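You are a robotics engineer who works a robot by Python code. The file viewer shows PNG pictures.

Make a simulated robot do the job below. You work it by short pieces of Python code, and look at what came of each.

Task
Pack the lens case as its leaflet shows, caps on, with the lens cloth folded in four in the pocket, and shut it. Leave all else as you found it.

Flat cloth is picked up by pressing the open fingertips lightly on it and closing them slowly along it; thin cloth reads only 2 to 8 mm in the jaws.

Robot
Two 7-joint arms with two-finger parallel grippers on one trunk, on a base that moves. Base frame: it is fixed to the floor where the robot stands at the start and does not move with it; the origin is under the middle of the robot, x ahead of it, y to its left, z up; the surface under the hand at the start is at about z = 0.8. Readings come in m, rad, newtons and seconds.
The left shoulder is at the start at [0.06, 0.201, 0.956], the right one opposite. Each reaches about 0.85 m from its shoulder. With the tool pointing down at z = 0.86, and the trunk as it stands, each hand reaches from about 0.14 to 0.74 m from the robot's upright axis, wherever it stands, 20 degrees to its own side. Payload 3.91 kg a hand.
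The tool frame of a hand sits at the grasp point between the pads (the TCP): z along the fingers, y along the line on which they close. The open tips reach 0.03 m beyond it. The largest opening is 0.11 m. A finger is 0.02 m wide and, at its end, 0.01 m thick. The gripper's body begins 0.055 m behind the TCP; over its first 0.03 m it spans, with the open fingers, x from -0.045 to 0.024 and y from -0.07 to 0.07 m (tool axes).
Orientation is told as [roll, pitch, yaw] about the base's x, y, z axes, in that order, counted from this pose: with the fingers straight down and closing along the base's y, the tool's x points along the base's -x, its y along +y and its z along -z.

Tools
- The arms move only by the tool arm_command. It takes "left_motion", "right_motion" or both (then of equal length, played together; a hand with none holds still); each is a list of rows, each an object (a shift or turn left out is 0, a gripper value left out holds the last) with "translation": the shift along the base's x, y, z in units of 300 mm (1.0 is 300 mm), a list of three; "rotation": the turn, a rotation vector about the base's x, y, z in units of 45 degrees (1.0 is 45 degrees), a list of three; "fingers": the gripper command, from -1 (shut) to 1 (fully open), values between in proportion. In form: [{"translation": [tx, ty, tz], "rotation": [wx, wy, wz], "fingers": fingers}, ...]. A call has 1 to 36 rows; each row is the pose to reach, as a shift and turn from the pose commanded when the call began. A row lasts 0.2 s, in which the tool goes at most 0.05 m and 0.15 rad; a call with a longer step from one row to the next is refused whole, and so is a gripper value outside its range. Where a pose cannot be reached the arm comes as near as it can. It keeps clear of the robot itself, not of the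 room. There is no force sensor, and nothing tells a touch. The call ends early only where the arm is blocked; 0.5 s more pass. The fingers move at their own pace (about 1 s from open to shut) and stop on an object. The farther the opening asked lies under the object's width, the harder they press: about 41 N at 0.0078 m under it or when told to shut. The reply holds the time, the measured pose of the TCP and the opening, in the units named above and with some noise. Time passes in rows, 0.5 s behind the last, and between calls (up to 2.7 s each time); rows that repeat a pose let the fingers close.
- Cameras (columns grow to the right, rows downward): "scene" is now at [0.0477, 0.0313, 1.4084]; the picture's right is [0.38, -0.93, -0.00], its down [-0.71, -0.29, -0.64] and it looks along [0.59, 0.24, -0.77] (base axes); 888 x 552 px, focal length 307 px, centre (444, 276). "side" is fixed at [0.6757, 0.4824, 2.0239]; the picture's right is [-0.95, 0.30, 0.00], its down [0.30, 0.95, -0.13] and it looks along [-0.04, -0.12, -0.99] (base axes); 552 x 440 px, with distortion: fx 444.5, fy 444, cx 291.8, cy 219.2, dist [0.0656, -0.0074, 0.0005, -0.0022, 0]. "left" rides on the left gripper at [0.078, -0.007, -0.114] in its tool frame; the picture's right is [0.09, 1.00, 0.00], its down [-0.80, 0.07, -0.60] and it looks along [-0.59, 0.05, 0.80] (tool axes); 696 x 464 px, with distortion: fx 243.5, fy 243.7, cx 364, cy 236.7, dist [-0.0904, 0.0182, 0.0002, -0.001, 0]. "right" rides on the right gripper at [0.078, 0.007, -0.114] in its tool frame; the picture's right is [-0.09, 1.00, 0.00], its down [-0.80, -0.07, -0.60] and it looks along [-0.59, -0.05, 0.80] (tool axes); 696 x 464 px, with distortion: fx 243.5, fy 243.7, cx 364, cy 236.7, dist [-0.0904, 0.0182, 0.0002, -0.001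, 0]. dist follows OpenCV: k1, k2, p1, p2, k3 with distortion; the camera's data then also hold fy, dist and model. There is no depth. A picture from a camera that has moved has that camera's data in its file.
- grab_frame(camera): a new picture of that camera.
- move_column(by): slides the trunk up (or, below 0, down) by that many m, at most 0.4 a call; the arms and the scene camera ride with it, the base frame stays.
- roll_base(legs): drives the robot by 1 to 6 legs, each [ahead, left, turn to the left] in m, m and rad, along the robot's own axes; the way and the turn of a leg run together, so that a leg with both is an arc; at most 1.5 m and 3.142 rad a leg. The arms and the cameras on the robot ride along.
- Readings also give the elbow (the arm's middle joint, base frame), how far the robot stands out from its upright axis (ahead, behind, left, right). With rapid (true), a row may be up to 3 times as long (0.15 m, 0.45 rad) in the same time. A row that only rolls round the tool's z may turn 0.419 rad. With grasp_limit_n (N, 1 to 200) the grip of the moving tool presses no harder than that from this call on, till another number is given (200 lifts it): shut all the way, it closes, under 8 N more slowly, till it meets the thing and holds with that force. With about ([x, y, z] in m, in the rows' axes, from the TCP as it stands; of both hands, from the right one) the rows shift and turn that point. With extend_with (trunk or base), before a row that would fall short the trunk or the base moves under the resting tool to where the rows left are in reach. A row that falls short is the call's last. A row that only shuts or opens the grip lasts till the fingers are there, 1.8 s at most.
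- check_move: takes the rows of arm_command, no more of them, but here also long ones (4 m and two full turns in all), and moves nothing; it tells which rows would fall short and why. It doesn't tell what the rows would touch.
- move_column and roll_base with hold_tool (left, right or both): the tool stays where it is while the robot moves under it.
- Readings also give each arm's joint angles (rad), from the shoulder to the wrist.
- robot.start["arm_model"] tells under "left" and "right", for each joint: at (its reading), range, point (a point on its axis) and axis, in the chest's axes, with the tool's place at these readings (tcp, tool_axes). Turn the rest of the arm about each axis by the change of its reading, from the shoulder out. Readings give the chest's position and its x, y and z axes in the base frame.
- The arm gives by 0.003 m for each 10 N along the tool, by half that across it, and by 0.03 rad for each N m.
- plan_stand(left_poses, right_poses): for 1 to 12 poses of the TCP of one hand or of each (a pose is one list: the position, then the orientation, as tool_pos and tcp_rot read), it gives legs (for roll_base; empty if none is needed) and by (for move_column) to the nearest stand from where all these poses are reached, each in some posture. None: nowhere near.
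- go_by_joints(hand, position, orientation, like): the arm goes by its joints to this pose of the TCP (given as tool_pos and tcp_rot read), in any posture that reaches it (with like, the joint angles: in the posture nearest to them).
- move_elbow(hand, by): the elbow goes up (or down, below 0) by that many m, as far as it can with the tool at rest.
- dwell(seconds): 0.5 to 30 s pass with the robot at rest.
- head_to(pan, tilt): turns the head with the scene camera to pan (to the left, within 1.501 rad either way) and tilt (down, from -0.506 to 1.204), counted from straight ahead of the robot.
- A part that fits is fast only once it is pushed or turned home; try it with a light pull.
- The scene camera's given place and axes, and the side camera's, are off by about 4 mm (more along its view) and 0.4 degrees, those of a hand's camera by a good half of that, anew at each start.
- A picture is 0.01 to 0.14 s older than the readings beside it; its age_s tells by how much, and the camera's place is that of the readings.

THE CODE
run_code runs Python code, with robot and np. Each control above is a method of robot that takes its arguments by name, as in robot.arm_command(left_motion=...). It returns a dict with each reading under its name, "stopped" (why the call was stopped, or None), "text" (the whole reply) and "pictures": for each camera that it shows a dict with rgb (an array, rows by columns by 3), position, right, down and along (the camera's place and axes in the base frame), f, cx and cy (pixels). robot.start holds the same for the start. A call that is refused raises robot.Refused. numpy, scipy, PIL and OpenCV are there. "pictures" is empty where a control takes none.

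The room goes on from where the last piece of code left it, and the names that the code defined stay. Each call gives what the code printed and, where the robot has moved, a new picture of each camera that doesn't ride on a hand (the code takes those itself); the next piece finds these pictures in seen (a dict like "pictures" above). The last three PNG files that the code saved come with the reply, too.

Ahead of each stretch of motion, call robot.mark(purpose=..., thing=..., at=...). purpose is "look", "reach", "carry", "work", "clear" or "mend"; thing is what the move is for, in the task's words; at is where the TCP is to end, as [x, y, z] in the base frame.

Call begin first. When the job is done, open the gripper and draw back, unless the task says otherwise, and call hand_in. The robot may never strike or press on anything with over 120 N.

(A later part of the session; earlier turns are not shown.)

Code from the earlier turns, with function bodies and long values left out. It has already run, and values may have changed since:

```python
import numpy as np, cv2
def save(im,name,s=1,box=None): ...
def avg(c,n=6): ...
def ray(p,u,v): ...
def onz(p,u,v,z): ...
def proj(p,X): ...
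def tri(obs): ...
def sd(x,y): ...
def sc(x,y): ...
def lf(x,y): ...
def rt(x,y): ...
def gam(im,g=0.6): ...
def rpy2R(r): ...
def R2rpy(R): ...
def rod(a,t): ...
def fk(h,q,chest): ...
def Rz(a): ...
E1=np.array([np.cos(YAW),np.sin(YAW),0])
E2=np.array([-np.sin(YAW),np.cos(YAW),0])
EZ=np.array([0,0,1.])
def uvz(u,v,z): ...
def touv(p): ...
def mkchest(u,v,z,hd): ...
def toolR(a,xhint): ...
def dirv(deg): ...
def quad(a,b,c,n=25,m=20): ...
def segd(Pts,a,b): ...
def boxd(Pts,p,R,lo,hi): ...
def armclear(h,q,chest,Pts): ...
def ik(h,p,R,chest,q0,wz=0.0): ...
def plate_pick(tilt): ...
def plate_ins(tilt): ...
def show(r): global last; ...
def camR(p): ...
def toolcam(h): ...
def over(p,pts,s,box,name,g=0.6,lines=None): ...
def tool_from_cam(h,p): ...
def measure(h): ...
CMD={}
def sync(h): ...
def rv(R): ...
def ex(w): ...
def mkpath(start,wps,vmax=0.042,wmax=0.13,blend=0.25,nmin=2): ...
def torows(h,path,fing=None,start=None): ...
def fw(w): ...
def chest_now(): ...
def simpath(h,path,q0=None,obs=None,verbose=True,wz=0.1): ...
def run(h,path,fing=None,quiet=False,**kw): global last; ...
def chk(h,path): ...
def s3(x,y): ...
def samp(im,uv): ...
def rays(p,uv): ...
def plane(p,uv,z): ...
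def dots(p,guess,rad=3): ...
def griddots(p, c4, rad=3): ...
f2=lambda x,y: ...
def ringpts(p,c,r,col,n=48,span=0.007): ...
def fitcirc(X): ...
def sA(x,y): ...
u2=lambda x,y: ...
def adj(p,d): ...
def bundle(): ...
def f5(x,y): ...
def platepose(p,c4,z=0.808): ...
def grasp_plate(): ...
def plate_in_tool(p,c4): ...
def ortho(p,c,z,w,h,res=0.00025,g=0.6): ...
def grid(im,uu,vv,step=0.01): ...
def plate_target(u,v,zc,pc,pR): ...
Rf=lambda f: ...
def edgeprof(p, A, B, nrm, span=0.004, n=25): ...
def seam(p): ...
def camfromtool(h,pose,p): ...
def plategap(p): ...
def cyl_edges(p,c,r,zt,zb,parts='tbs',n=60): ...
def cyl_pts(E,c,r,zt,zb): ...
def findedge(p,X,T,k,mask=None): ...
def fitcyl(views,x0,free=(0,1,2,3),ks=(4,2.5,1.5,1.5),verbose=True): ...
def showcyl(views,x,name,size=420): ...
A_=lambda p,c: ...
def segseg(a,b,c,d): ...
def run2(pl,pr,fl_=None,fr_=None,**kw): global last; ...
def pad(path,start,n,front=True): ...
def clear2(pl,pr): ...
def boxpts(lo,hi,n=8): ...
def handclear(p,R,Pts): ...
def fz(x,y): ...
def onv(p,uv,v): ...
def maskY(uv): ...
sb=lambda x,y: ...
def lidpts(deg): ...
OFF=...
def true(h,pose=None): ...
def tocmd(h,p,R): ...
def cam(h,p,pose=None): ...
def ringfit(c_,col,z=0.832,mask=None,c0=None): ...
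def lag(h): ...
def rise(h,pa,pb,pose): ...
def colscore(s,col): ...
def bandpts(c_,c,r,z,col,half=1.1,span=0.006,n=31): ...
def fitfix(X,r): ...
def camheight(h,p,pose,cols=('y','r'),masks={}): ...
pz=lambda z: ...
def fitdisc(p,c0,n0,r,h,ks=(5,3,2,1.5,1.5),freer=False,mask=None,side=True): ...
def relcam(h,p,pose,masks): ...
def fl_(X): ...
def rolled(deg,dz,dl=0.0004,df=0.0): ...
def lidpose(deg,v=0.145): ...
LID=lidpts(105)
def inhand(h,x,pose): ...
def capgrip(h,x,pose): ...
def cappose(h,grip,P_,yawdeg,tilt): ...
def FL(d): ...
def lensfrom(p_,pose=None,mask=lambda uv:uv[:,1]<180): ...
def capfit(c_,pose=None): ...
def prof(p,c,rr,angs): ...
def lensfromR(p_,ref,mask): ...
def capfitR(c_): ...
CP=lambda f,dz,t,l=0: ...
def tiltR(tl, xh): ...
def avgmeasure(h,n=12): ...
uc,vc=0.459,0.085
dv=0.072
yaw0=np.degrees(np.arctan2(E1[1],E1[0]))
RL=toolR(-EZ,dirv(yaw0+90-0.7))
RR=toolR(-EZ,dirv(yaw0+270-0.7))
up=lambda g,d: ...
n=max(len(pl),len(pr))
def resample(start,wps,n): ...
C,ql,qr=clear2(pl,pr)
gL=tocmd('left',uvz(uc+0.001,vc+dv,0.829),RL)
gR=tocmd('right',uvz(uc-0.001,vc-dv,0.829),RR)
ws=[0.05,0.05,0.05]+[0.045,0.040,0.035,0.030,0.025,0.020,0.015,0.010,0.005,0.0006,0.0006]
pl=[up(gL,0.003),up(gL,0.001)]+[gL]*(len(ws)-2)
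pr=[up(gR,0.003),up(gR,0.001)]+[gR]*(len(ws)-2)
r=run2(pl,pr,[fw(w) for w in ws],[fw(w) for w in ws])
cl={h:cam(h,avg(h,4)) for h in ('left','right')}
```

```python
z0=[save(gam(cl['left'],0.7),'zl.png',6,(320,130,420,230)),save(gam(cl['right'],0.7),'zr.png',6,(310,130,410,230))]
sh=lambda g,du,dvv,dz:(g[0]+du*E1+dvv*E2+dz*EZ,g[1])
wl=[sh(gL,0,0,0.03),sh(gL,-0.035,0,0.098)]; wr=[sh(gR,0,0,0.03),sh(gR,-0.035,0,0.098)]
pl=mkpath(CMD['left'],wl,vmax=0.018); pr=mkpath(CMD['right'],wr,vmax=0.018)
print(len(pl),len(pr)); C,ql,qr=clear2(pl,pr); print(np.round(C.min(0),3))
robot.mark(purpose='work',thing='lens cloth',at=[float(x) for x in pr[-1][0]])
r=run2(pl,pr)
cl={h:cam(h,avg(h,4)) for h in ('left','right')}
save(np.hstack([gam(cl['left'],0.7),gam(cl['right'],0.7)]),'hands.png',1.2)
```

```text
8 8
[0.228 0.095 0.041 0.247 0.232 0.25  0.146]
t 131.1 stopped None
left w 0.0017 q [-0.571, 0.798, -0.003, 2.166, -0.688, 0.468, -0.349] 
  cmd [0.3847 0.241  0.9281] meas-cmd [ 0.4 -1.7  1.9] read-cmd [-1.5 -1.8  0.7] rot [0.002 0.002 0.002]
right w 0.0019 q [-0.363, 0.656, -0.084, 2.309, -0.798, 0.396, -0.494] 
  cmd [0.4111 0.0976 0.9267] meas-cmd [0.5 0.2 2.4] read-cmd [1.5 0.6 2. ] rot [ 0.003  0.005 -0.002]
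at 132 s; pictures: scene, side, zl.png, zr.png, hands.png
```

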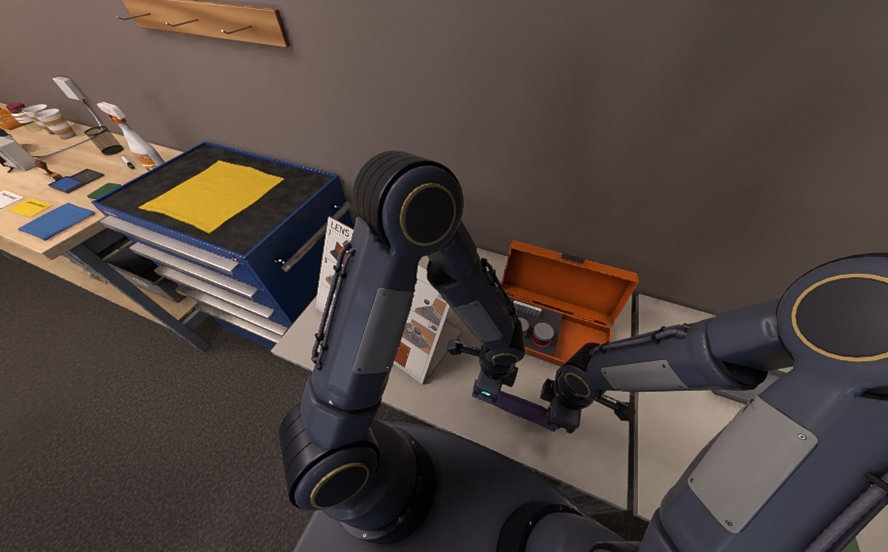

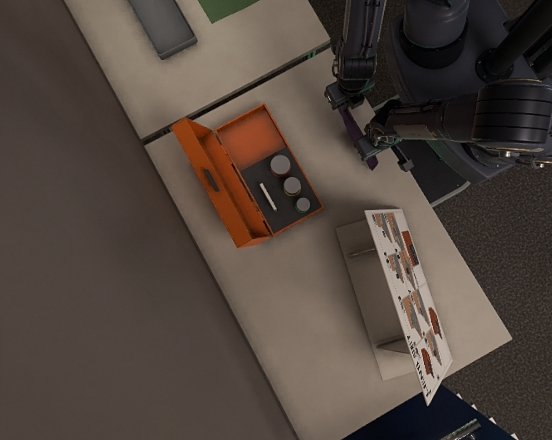

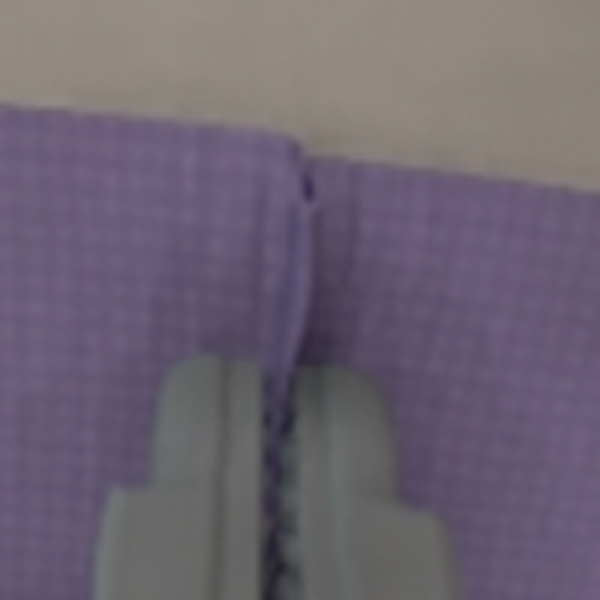

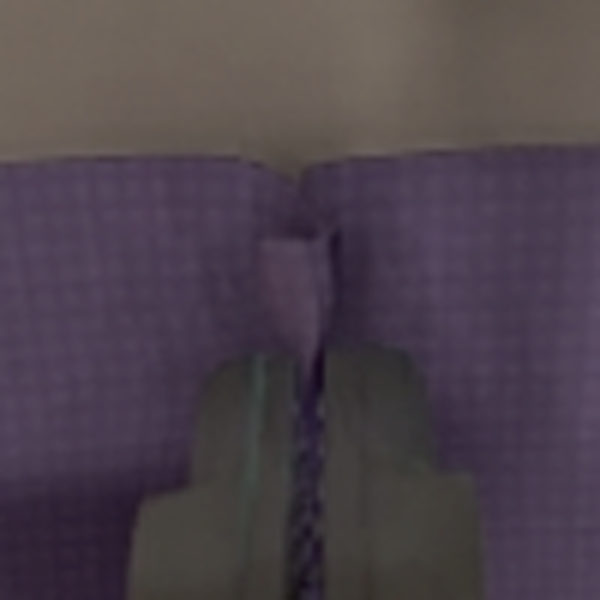

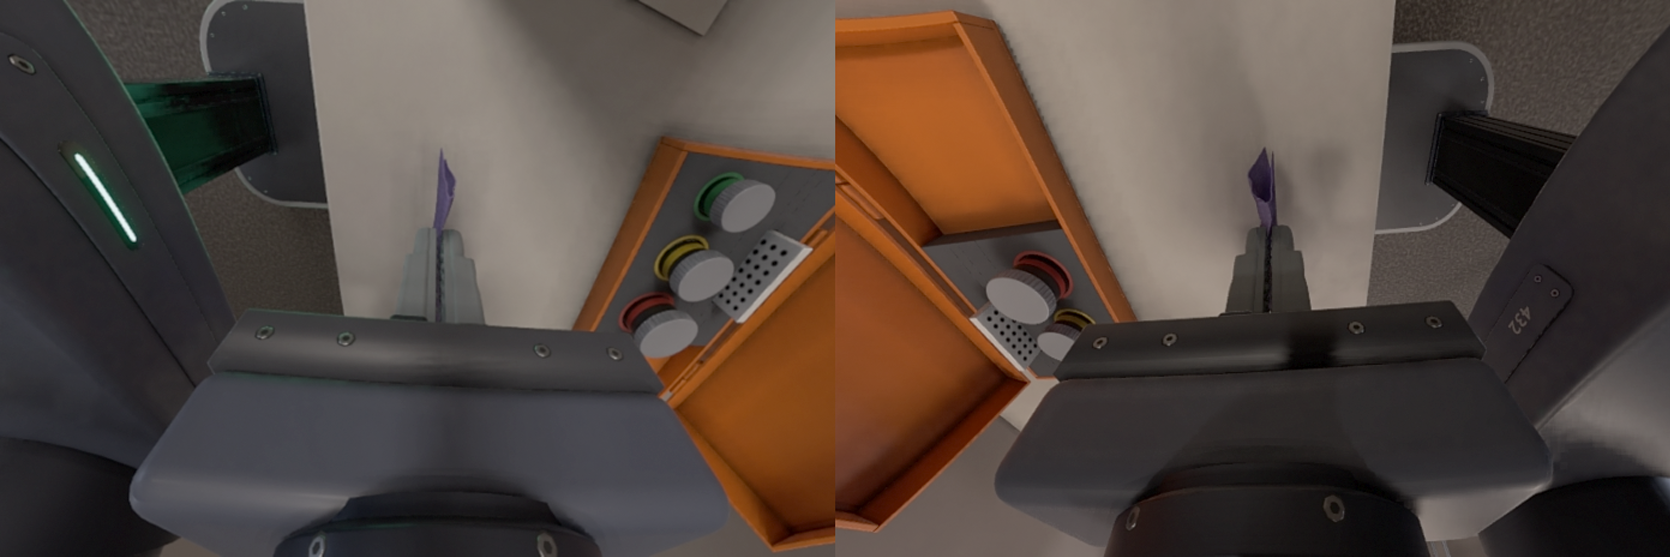

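```python
def two(u,hgt,dvv=0.0):
    return (tocmd('left',uvz(u+0.001,vc+dv+dvv,0.830+hgt),RL),tocmd('right',uvz(u-0.001,vc-dv+dvv,0.830+hgt),RR))
seq=[(0.4255,0.092,0.0006),(0.432,0.083,0.0006),(0.444,0.074,0.0006),(0.457,0.064,0.0006),(0.470,0.054,0.0006),(0.483,0.043,0.0006),(0.495,0.032,0.0006),(0.506,0.021,0.0006),(0.515,0.012,0.0006),(0.520,0.008,0.0006),
     (0.520,0.008,0.014),(0.527,0.007,0.014),(0.537,0.007,0.014),(0.547,0.008,0.014),(0.554,0.013,0.014),(0.555,0.030,0.014),(0.548,0.055,0.014),(0.540,0.070,0.014)]
pl=[two(u,h)[0] for u,h,w in seq]; pr=[two(u,h)[1] for u,h,w in seq]; ff=[fw(w) for u,h,w in seq]
C,ql,qr=clear2(pl,pr); print(np.round(C,3))
```

```text
[[0.283 0.135 0.075 0.291 0.245 0.294 0.146]
 [0.277 0.128 0.066 0.283 0.244 0.286 0.146]
 [0.269 0.117 0.055 0.27  0.241 0.273 0.146]
 [0.26  0.107 0.045 0.256 0.236 0.259 0.146]
 [0.251 0.097 0.039 0.242 0.231 0.245 0.146]
 [0.24  0.088 0.036 0.228 0.227 0.231 0.146]
 [0.23  0.079 0.034 0.216 0.224 0.219 0.146]
 [0.219 0.071 0.035 0.205 0.222 0.208 0.146]
 [0.209 0.065 0.036 0.195 0.221 0.198 0.146]
 [0.205 0.062 0.036 0.189 0.22  0.192 0.146]
 [0.205 0.062 0.036 0.189 0.22  0.192 0.146]
 [0.202 0.059 0.036 0.182 0.22  0.185 0.146]
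 [0.198 0.055 0.036 0.172 0.219 0.175 0.146]
 [0.195 0.052 0.038 0.164 0.218 0.166 0.146]
 [0.195 0.052 0.039 0.157 0.218 0.16  0.146]
 [0.207 0.057 0.034 0.156 0.217 0.159 0.146]
 [0.226 0.067 0.03  0.164 0.218 0.167 0.146]
 [0.238 0.074 0.029 0.175 0.219 0.178 0.146]]
at 132 s; pictures: none, as the robot has not moved
```

```python
seq[-2]=(0.550,0.050,0.014); seq[-1]=(0.543,0.062,0.014)
pl=[two(u,h)[0] for u,h,w in seq]; pr=[two(u,h)[1] for u,h,w in seq]; ff=[fw(w) for u,h,w in seq]
robot.mark(purpose='work',thing='lens cloth',at=[float(x) for x in pr[-1][0]])
r=run2(pl,pr,ff,ff)
cl={h:cam(h,avg(h,4)) for h in ('left','right')}
ims=[]
for h in ('left','right'):
    im,uu,vv=ortho(cl[h],(0.48,0.086),0.802,0.27,0.2,res=0.00035); ims.append(grid(im,uu,vv,0.02))
save(np.hstack(ims),'ortho.png')
save(np.hstack([gam(cl['left'],0.7),gam(cl['right'],0.7)]),'hands.png',1.2)
```

```text
t 136.3 stopped None
left w 0.0139 q [-0.326, 0.984, 0.065, 1.778, -0.679, 0.62, -0.609] 
  cmd [0.5013 0.2652 0.8931] meas-cmd [-0.  -0.1  0.7] read-cmd [-0.6 -0.6 -0.3] rot [-0.004 -0.001  0.004]
right w 0.0137 q [-0.148, 0.873, 0.035, 1.887, -0.744, 0.574, -0.721] 
  cmd [0.5276 0.1217 0.8917] meas-cmd [2.  0.9 1.4] read-cmd [1.6 1.2 1.2] rot [-0.004  0.003 -0.002]
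at 136 s; pictures: scene, side, ortho.png, hands.png
```

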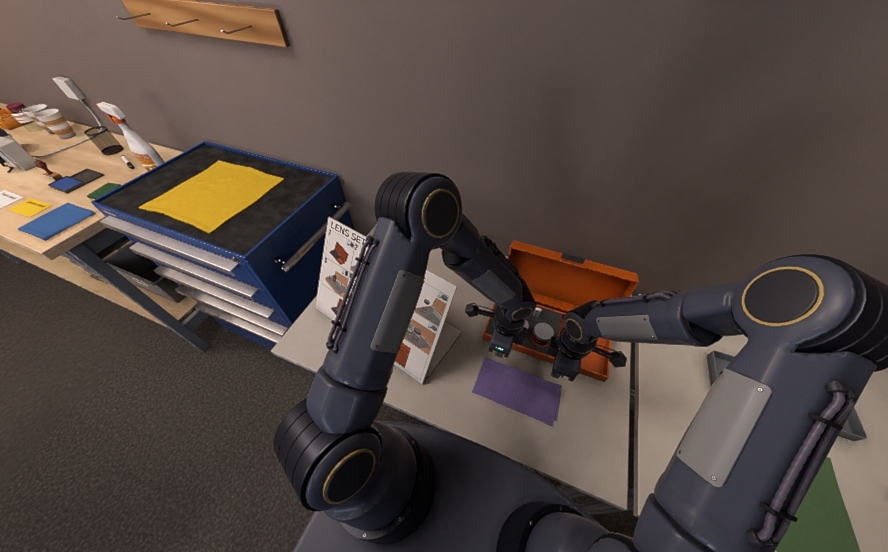

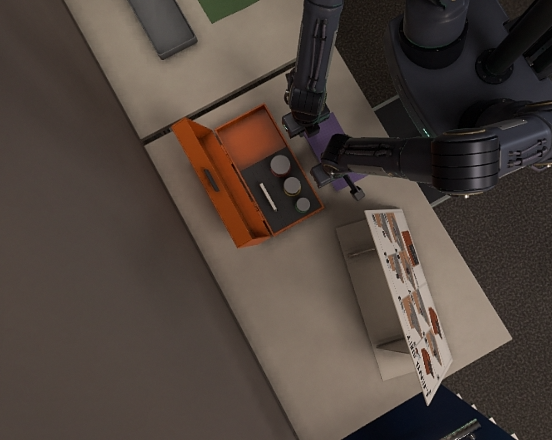

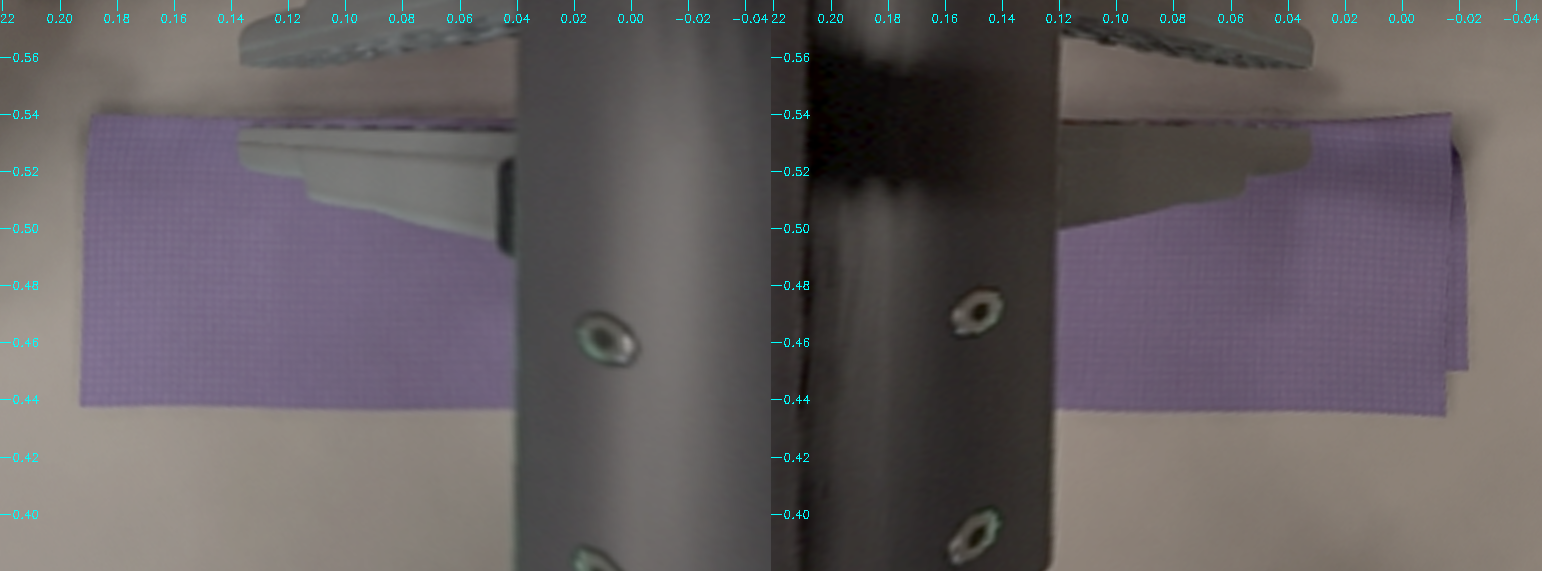

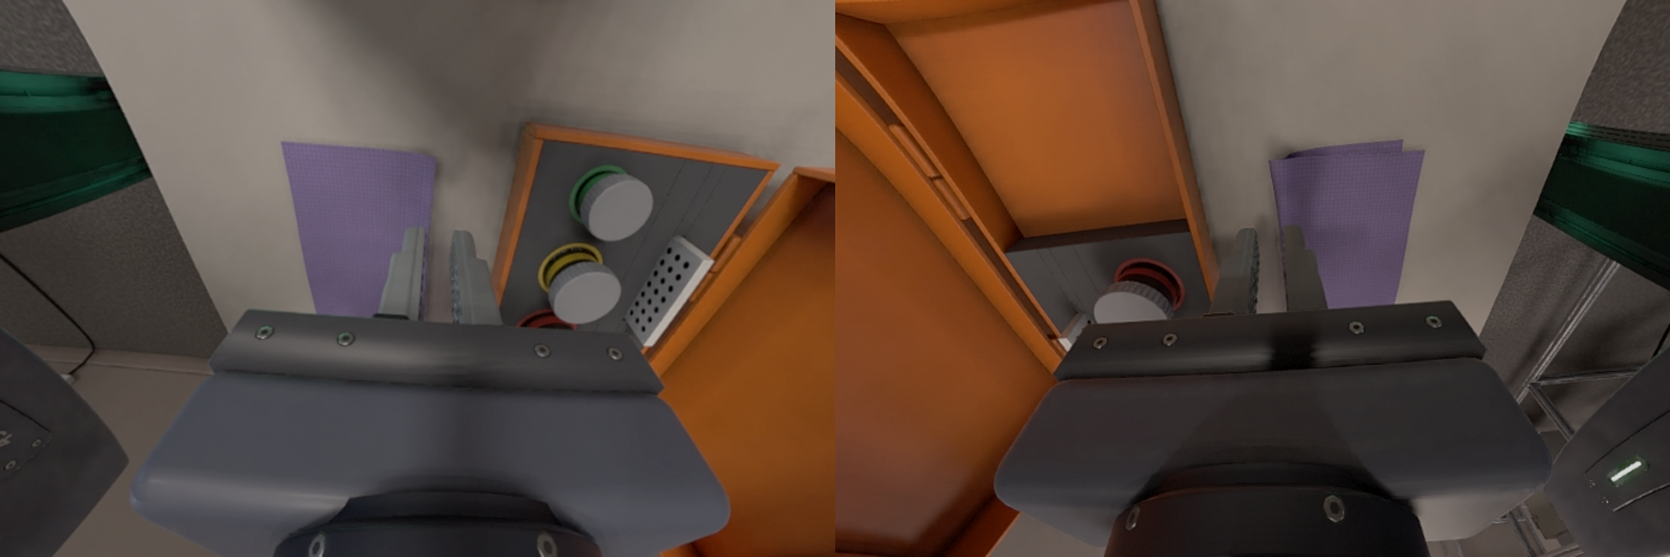

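```python
u2,v2=0.496,0.0855
R2=toolR(-EZ,dirv(yaw0+180-0.7))
g2=tocmd('right',uvz(u2,v2,0.8295),R2)
pl=mkpath(CMD['left'],[(uvz(0.44,0.175,0.955),None),(uvz(0.40,0.27,1.03),None)],vmax=0.035)
pr=mkpath(CMD['right'],[(uvz(0.515,0.02,0.895),toolR(-EZ,dirv(yaw0+270-35))),up(g2,0.035),up(g2,0.009)],wmax=0.14)
n=max(len(pl),len(pr)); pl=pad(pl,CMD['left'],n,False); pr=pad(pr,CMD['right'],n,True)
C,ql,qr=clear2(pl,pr); print(np.round(C,3))
for a,b,q in zip(pl,pr,qr): print(np.round(touv(a[0]),3),np.round(touv(b[0]),3),np.round(q,2))
print(np.round(ql[-1],2))
print(robot.check_move(left_motion=torows('left',pl),right_motion=torows('right',pr))['text'])
```

```text
[[0.239 0.075 0.027 0.186 0.218 0.176 0.147]
 [0.259 0.086 0.025 0.217 0.217 0.181 0.153]
 [0.276 0.101 0.035 0.247 0.216 0.187 0.162]
 [0.291 0.115 0.057 0.274 0.214 0.194 0.176]
 [0.304 0.127 0.078 0.295 0.21  0.2   0.192]
 [0.307 0.139 0.073 0.313 0.205 0.206 0.209]
 [0.307 0.153 0.063 0.329 0.198 0.212 0.227]
 [0.307 0.166 0.063 0.342 0.188 0.218 0.239]
 [0.307 0.173 0.066 0.348 0.178 0.225 0.24 ]
 [0.307 0.173 0.066 0.348 0.169 0.227 0.231]
 [0.307 0.173 0.066 0.348 0.162 0.229 0.222]
 [0.307 0.173 0.066 0.348 0.157 0.231 0.212]
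 [0.307 0.173 0.066 0.348 0.153 0.228 0.208]
 [0.307 0.173 0.066 0.348 0.153 0.224 0.208]]
[0.531 0.16  0.901] [0.538 0.013 0.892] [-0.16  0.87  0.01  1.9  -0.73  0.55 -0.67]
[0.503 0.165 0.918] [0.533 0.015 0.893] [-0.2   0.86 -0.03  1.92 -0.69  0.53 -0.55]
[0.476 0.17  0.934] [0.527 0.016 0.894] [-0.24  0.86 -0.06  1.94 -0.65  0.5  -0.44]
[0.453 0.181 0.952] [0.522 0.019 0.894] [-0.28  0.86 -0.1   1.96 -0.61  0.48 -0.33]
[0.435 0.197 0.97 ] [0.517 0.023 0.893] [-0.32  0.86 -0.14  1.97 -0.56  0.46 -0.22]
[0.422 0.218 0.989] [0.513 0.029 0.89 ] [-0.37  0.88 -0.17  1.98 -0.51  0.43 -0.11]
[0.412 0.242 1.008] [0.51  0.037 0.887] [-0.41  0.9  -0.2   1.98 -0.46  0.41 -0.  ]
[0.404 0.261 1.023] [0.507 0.046 0.883] [-0.46  0.92 -0.23  1.98 -0.4   0.39  0.11]
[0.4  0.27 1.03] [0.505 0.054 0.879] [-0.5   0.95 -0.26  1.97 -0.34  0.37  0.21]
[0.4  0.27 1.03] [0.502 0.063 0.875] [-0.54  0.97 -0.28  1.97 -0.28  0.36  0.31]
[0.4  0.27 1.03] [0.499 0.072 0.87 ] [-0.58  1.   -0.3   1.96 -0.21  0.35  0.41]
[0.4  0.27 1.03] [0.497 0.08  0.866] [-0.62  1.02 -0.32  1.95 -0.14  0.34  0.51]
[0.4  0.27 1.03] [0.495 0.085 0.852] [-0.63  1.07 -0.33  1.94 -0.11  0.31  0.56]
[0.4  0.27 1.03] [0.495 0.085 0.838] [-0.61  1.11 -0.32  1.93 -0.11  0.28  0.56]
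[-0.3   0.23  0.09  2.35 -0.51  0.76 -0.79]
every row is in reach
at 136 s; pictures: scene, side
```

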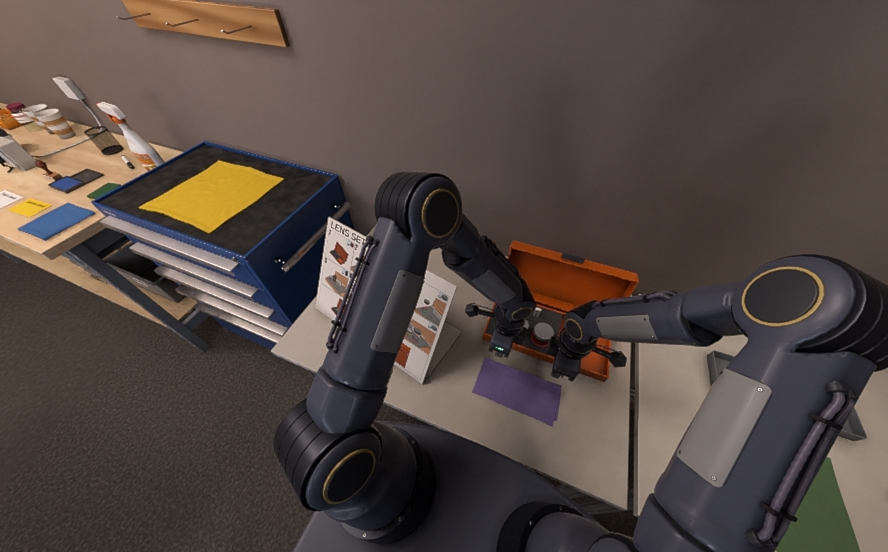

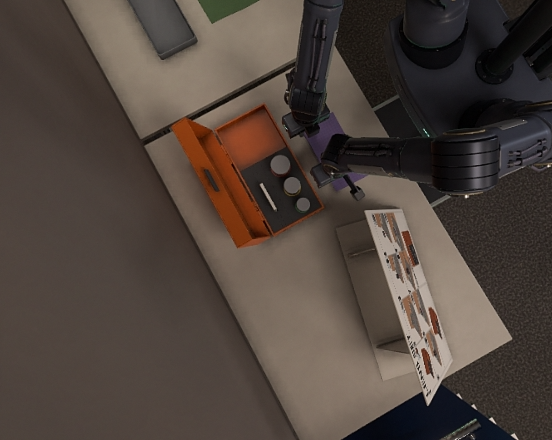

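```python
pl=mkpath(CMD['left'],[(uvz(0.435,0.160,0.94),None),(uvz(0.40,0.26,1.03),None)],vmax=0.035)
n=max(len(pl),len(pr)); pl=pad(pl,CMD['left'],n,False); pr=pad(pr,CMD['right'],n,True)
C,ql,qr=clear2(pl,pr); print(np.round(C.min(0),3))
assert C[:,2].min()>0.027 and C[:,6].min()>0.14
robot.mark(purpose='reach',thing='lens cloth',at=[float(x) for x in g2[0]])
fr=[fw(0.014)]*3+[fw(0.05)]*(n-3)
r=run2(pl,pr,[fw(0.014)]*3+[fw(0.05)]*(n-3),fr)
cl={h:cam(h,avg(h,4)) for h in ('left','right')}
ims=[]
for h in ('left','right'):
    im,uu,vv=ortho(cl[h],(0.48,0.086),0.802,0.27,0.2,res=0.00035); ims.append(grid(im,uu,vv,0.02))
save(np.hstack(ims),'ortho.png')
save(np.hstack([gam(cl['left'],0.7),gam(cl['right'],0.7)]),'hands.png',1.2)
```

```text
[0.239 0.076 0.029 0.187 0.153 0.176 0.146]
t 139.6 stopped None
left w 0.0498 q [-0.29, 0.255, 0.14, 2.349, -0.518, 0.763, -0.733] 
  cmd [0.339  0.3357 1.03  ] meas-cmd [-0.2 -0.8  0.3] read-cmd [-1.2 -0.5 -1.1] rot [0.002 0.003 0.002]
right w 0.0497 q [-0.607, 1.112, -0.312, 1.925, -0.15, 0.281, 0.604] 
  cmd [0.4679 0.1834 0.8382] meas-cmd [0.5 0.2 2.4] read-cmd [1.  0.6 1.9] rot [-0.003 -0.001 -0.005]
at 140 s; pictures: scene, side, ortho.png, hands.png
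```

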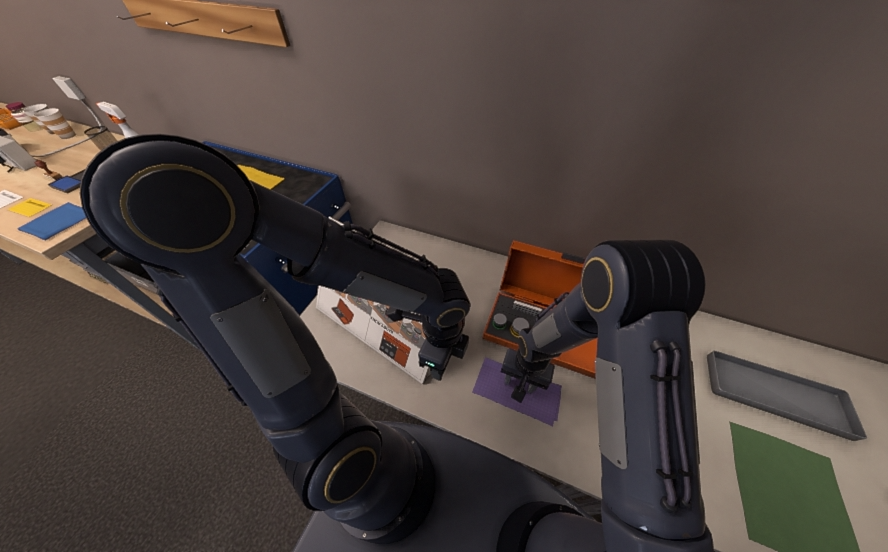

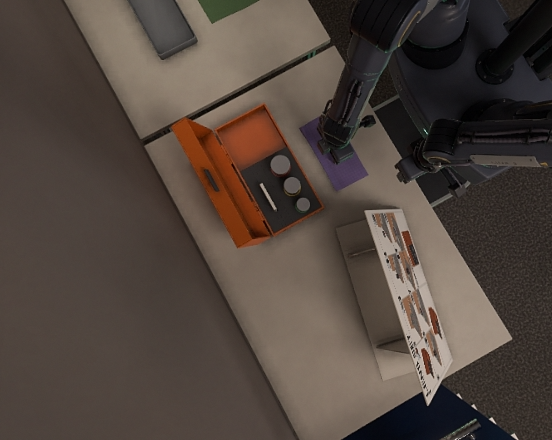

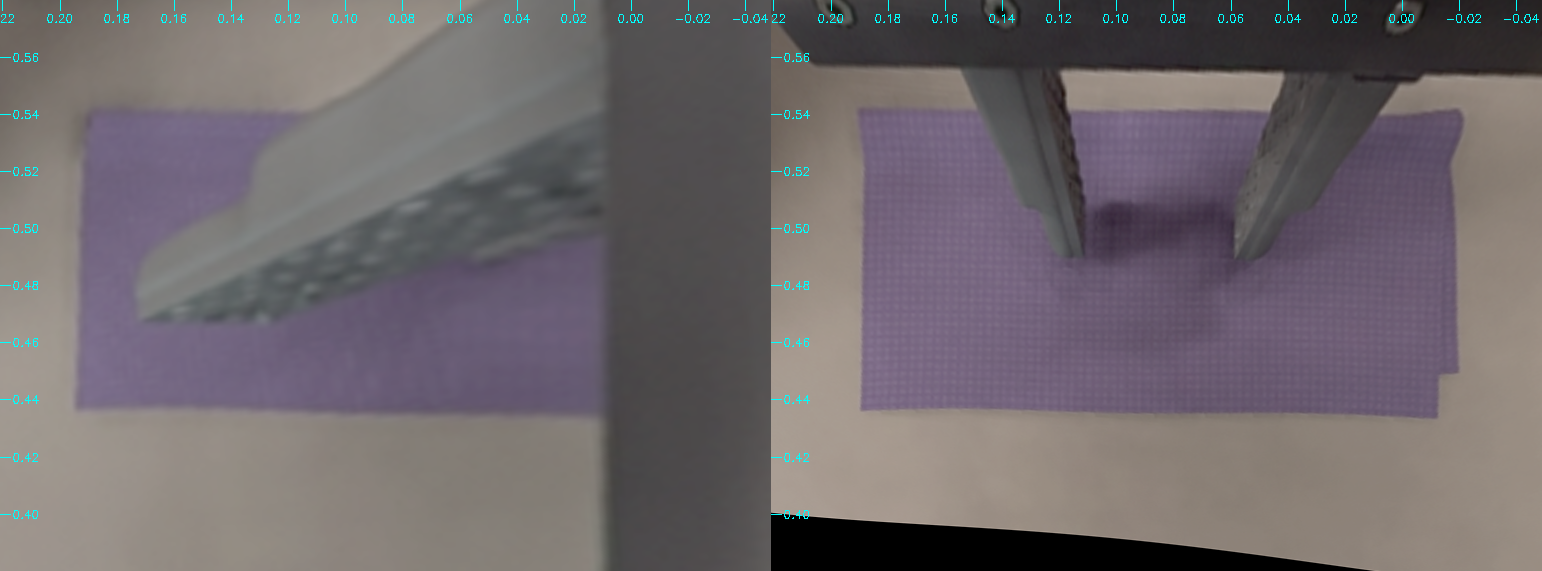

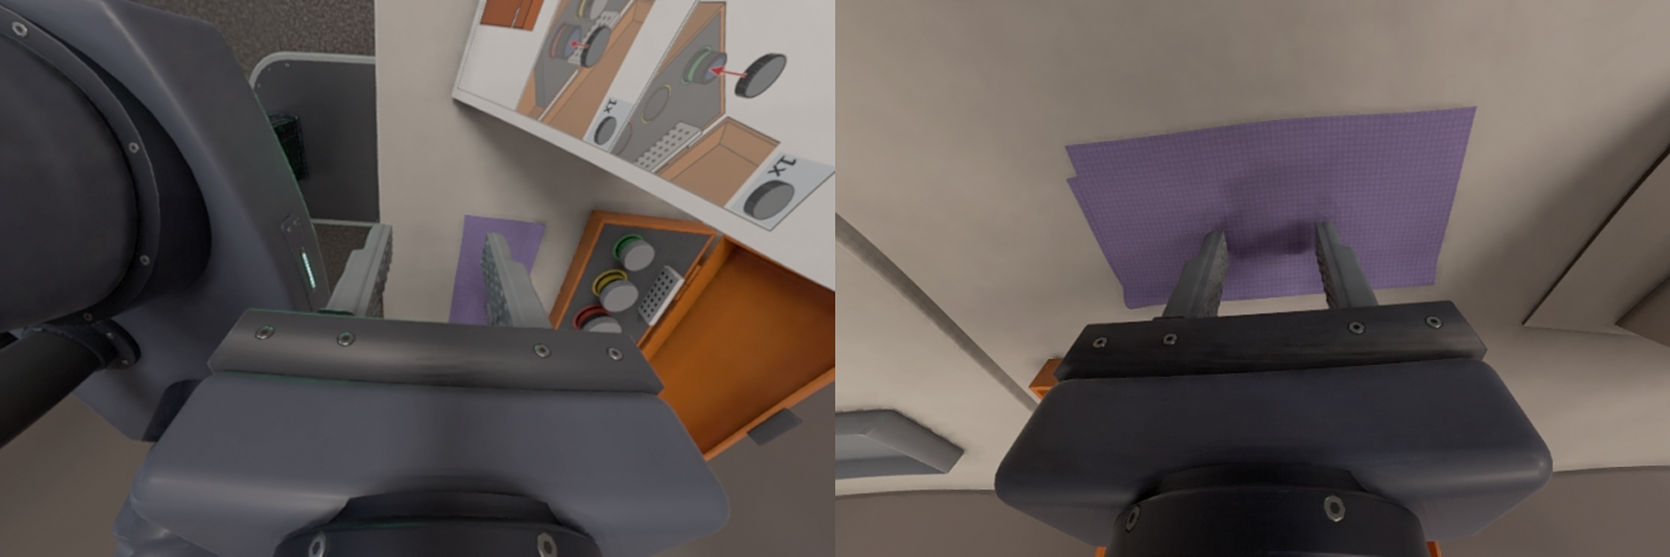

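```python
OFF['right']=(np.array([0.0008,0.0005,0.0016]),np.array([-0.001,0.001,-0.002]))
g2=tocmd('right',uvz(u2,v2,0.8296),R2)
ws=[0.05,0.05,0.05]+[0.045,0.040,0.035,0.030,0.025,0.020,0.015,0.010,0.006,0.0012]
pr=[up(g2,0.004),up(g2,0.001)]+[g2]*(len(ws)-2)
robot.mark(purpose='work',thing='lens cloth',at=[float(x) for x in g2[0]])
r=run('right',pr,[fw(w) for w in ws])
cl={h:cam(h,avg(h,5)) for h in ('left','right')}
im,uu,vv=ortho(cl['right'],(0.48,0.086),0.802,0.27,0.16,res=0.00025); save(grid(im,uu,vv,0.02),'ortho.png')
save(np.hstack([gam(cl['left'],0.7),gam(cl['right'],0.7)]),'hands.png',1.2)
save(gam(cl['right'],0.6),'zr.png',6,(290,90,430,230))
```

```text
t 144.8 stopped None w 0.0029 q [-0.595, 1.136, -0.307, 1.913, -0.152, 0.269, 0.597] chest z 1.1457
  cmd [0.4676 0.1838 0.828 ] meas-cmd mm [1.3 0.4 3.2] read-cmd [1.3 1.1 2.6] rot [-0.005  0.001  0.   ] leaf [0.32  0.152 0.157]
at 145 s; pictures: scene, side, ortho.png, hands.png, zr.png
```

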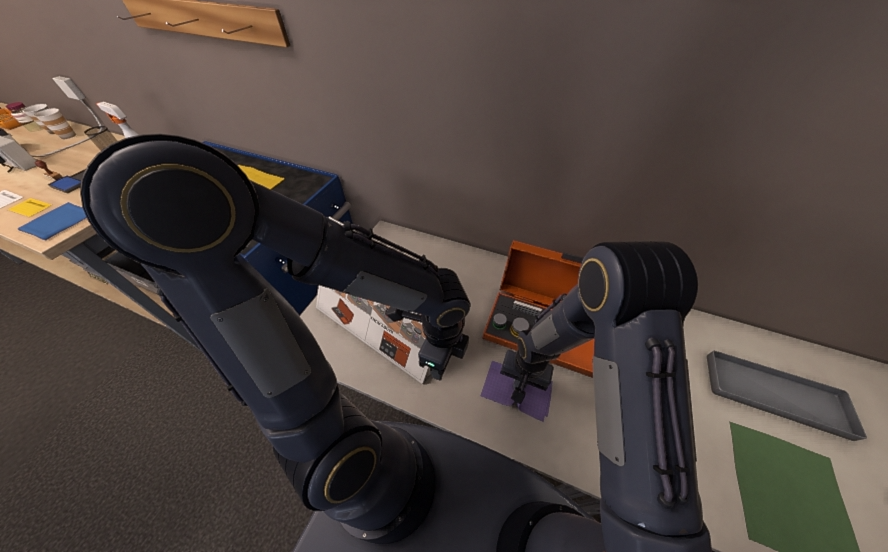

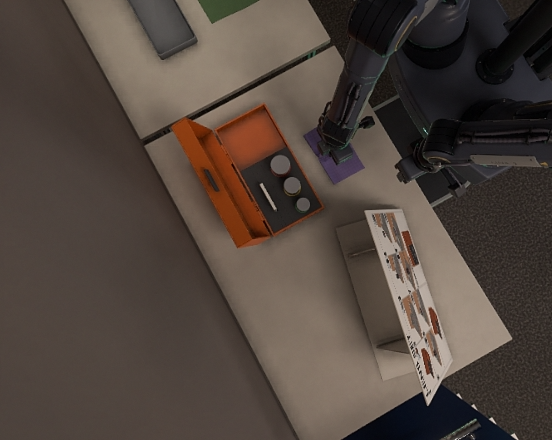

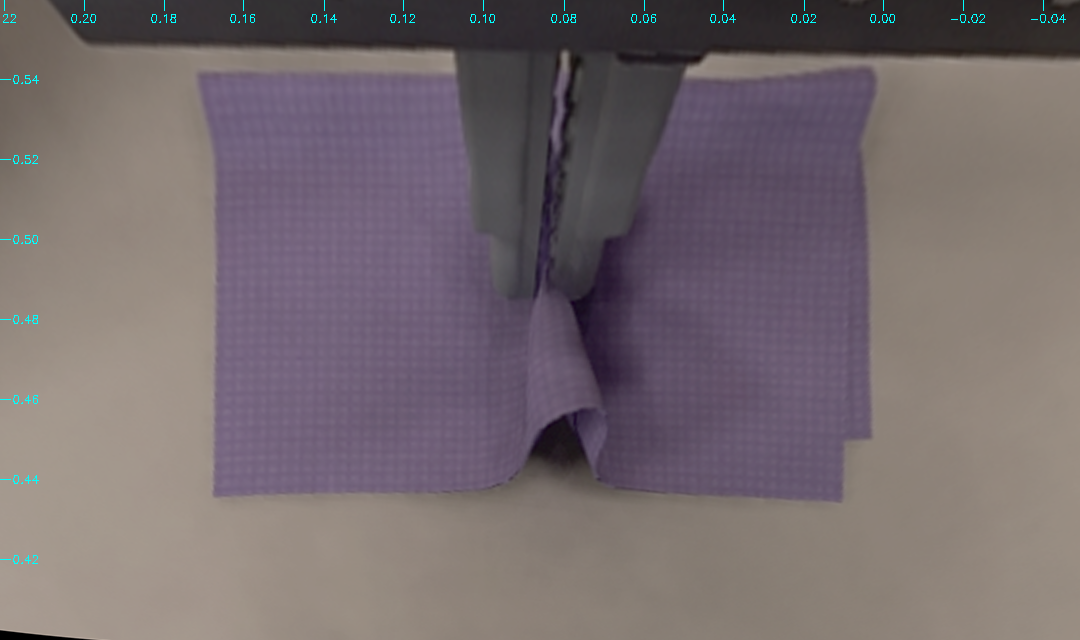

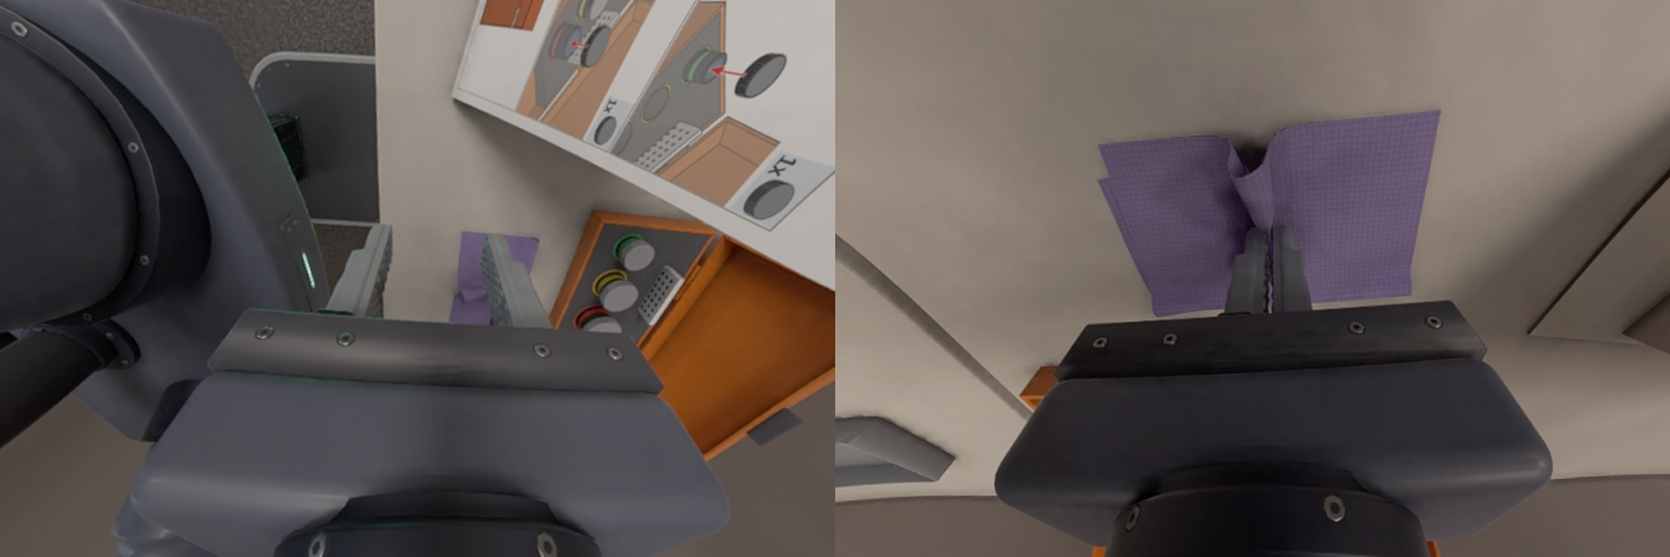

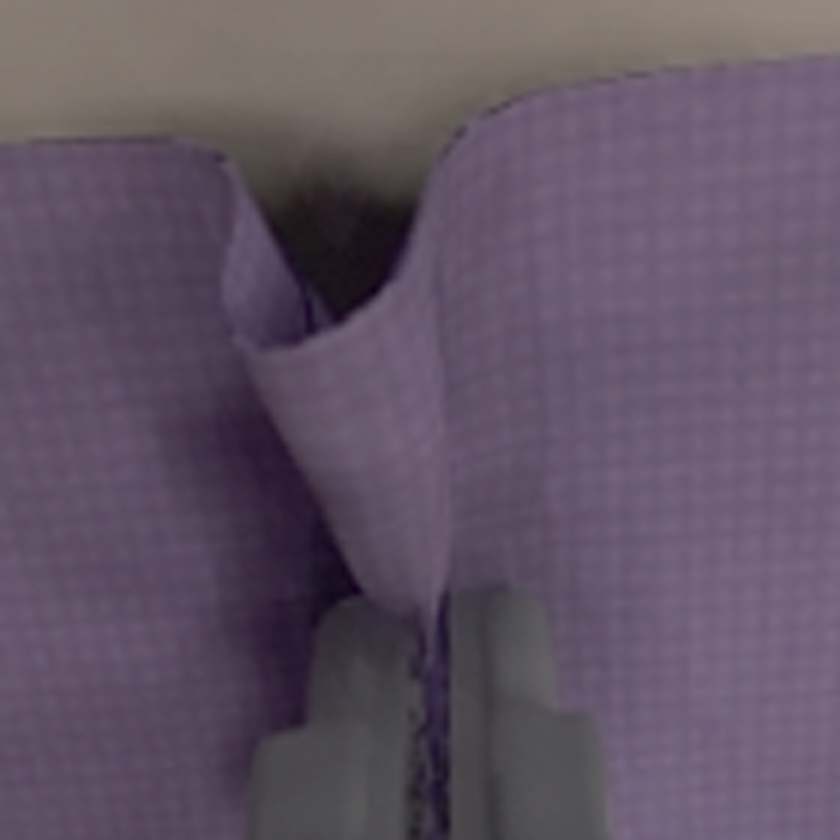

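```python
P2=lambda u,v,z,R=R2: tocmd('right',uvz(u,v,z),R)
pr=mkpath(CMD['right'],[P2(u2,v2,0.925),P2(0.535,0.015,0.965),P2(0.683,-0.002,0.958)],vmax=0.02)
for p,R in pr: print(np.round(touv(p),3))
qs=simpath('right',pr,verbose=False); print(min(armclear('right',q,chest_now(),LID).min() for q in qs))
robot.mark(purpose='carry',thing='lens cloth',at=[float(x) for x in pr[-1][0]])
r=run('right',pr)
cl={h:cam(h,avg(h,5)) for h in ('left','right')}
save(np.hstack([gam(cl['left'],0.7),gam(cl['right'],0.7)]),'hands.png',1.2)
save(gam(cl['right'],0.6),'zr.png',4,(220,40,500,260))
```

```text
[0.495 0.085 0.838]
[0.495 0.085 0.858]
[0.495 0.085 0.878]
[0.496 0.084 0.898]
[0.498 0.079 0.914]
[0.503 0.07  0.928]
[0.51  0.057 0.939]
[0.519 0.042 0.948]
[0.53  0.029 0.955]
[0.544 0.019 0.959]
[0.56  0.013 0.962]
[0.579 0.009 0.961]
[0.599 0.007 0.96 ]
[0.619 0.005 0.959]
[0.639 0.003 0.958]
[0.659 0.    0.957]
[ 0.675 -0.002  0.957]
[ 0.682 -0.002  0.956]
0.07462331271989958
t 148.8 stopped None w 0.0029 q [-0.302, 0.969, -0.276, 1.321, -0.15, 0.92, 0.236] chest z 1.145
  cmd [0.6684 0.136  0.9564] meas-cmd mm [ 1.3 -0.3  2.5] read-cmd [ 2.8 -0.6  2.9] rot [-0.001 -0.002  0.   ] leaf [0.39  0.273 0.252]
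at 149 s; pictures: scene, side, hands.png, zr.png
```

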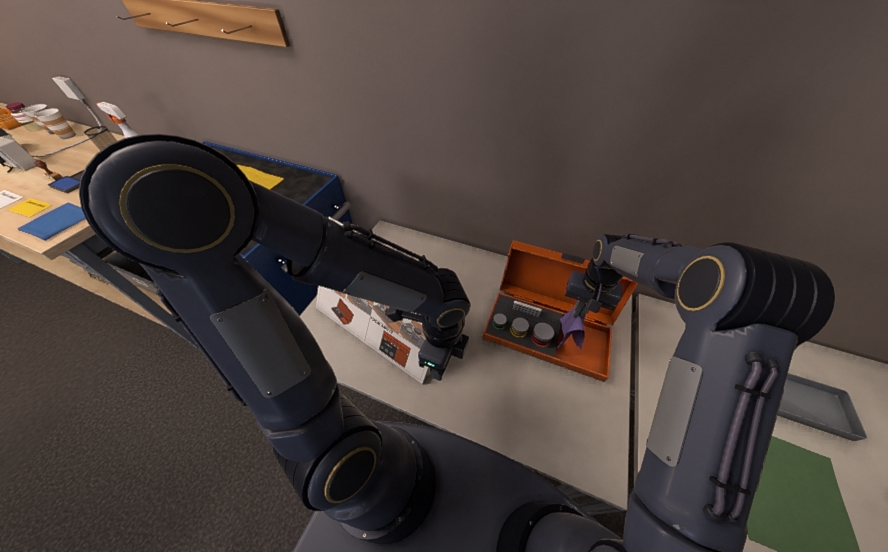

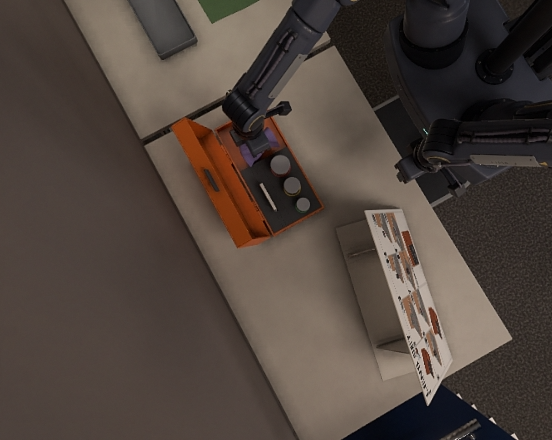

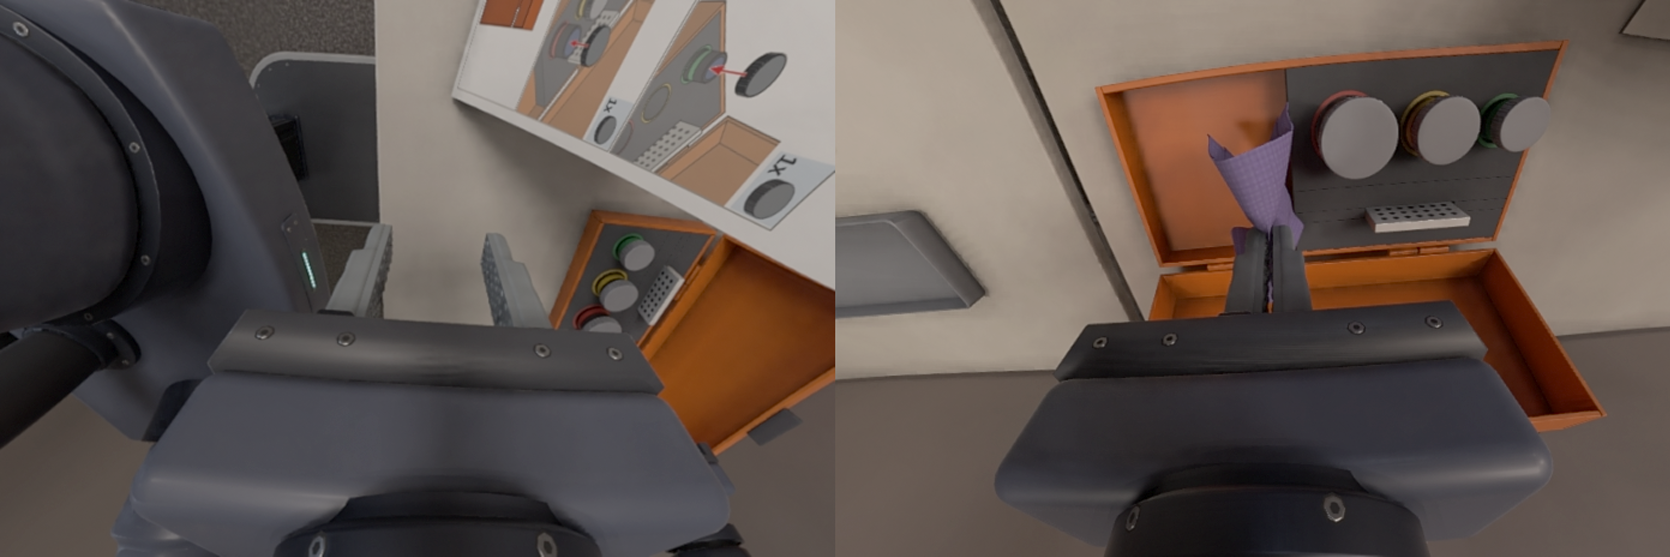

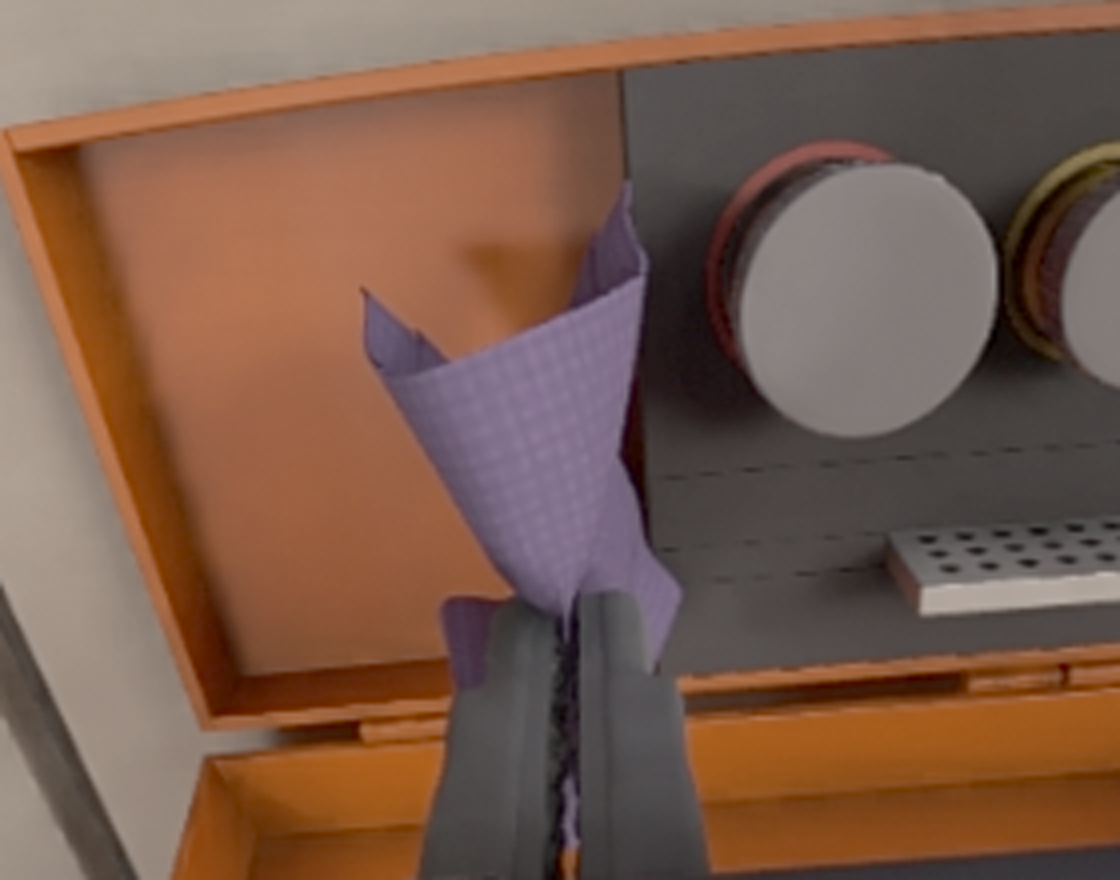

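```python
ps=A_(avg('scene',8),'scene'); pd=A_(avg('side',8),'side')
c=proj(ps,np.array([uvz(0.675,-0.01,0.89)]))[0]; print(c); bs=(int(c[0])-45,int(c[1])-50,int(c[0])+45,int(c[1])+40)
save(gam(ps,0.6),'zs.png',10,bs); print(bs)
c=proj(pd,np.array([uvz(0.675,-0.01,0.89)]))[0]; bd=(int(c[0])-40,int(c[1])-40,int(c[0])+40,int(c[1])+40)
save(gam(pd,0.6),'zd.png',10,bd); print(bd)
im,uu,vv=ortho(cl['right'],(0.675,-0.03),0.833,0.26,0.2,res=0.00025); save(grid(im,uu,vv,0.02),'ortho.png')
```

```text
[577.6491 328.3669]
(532, 278, 622, 368)
(216, 104, 296, 184)
at 149 s; pictures: zs.png, zd.png, ortho.png
```

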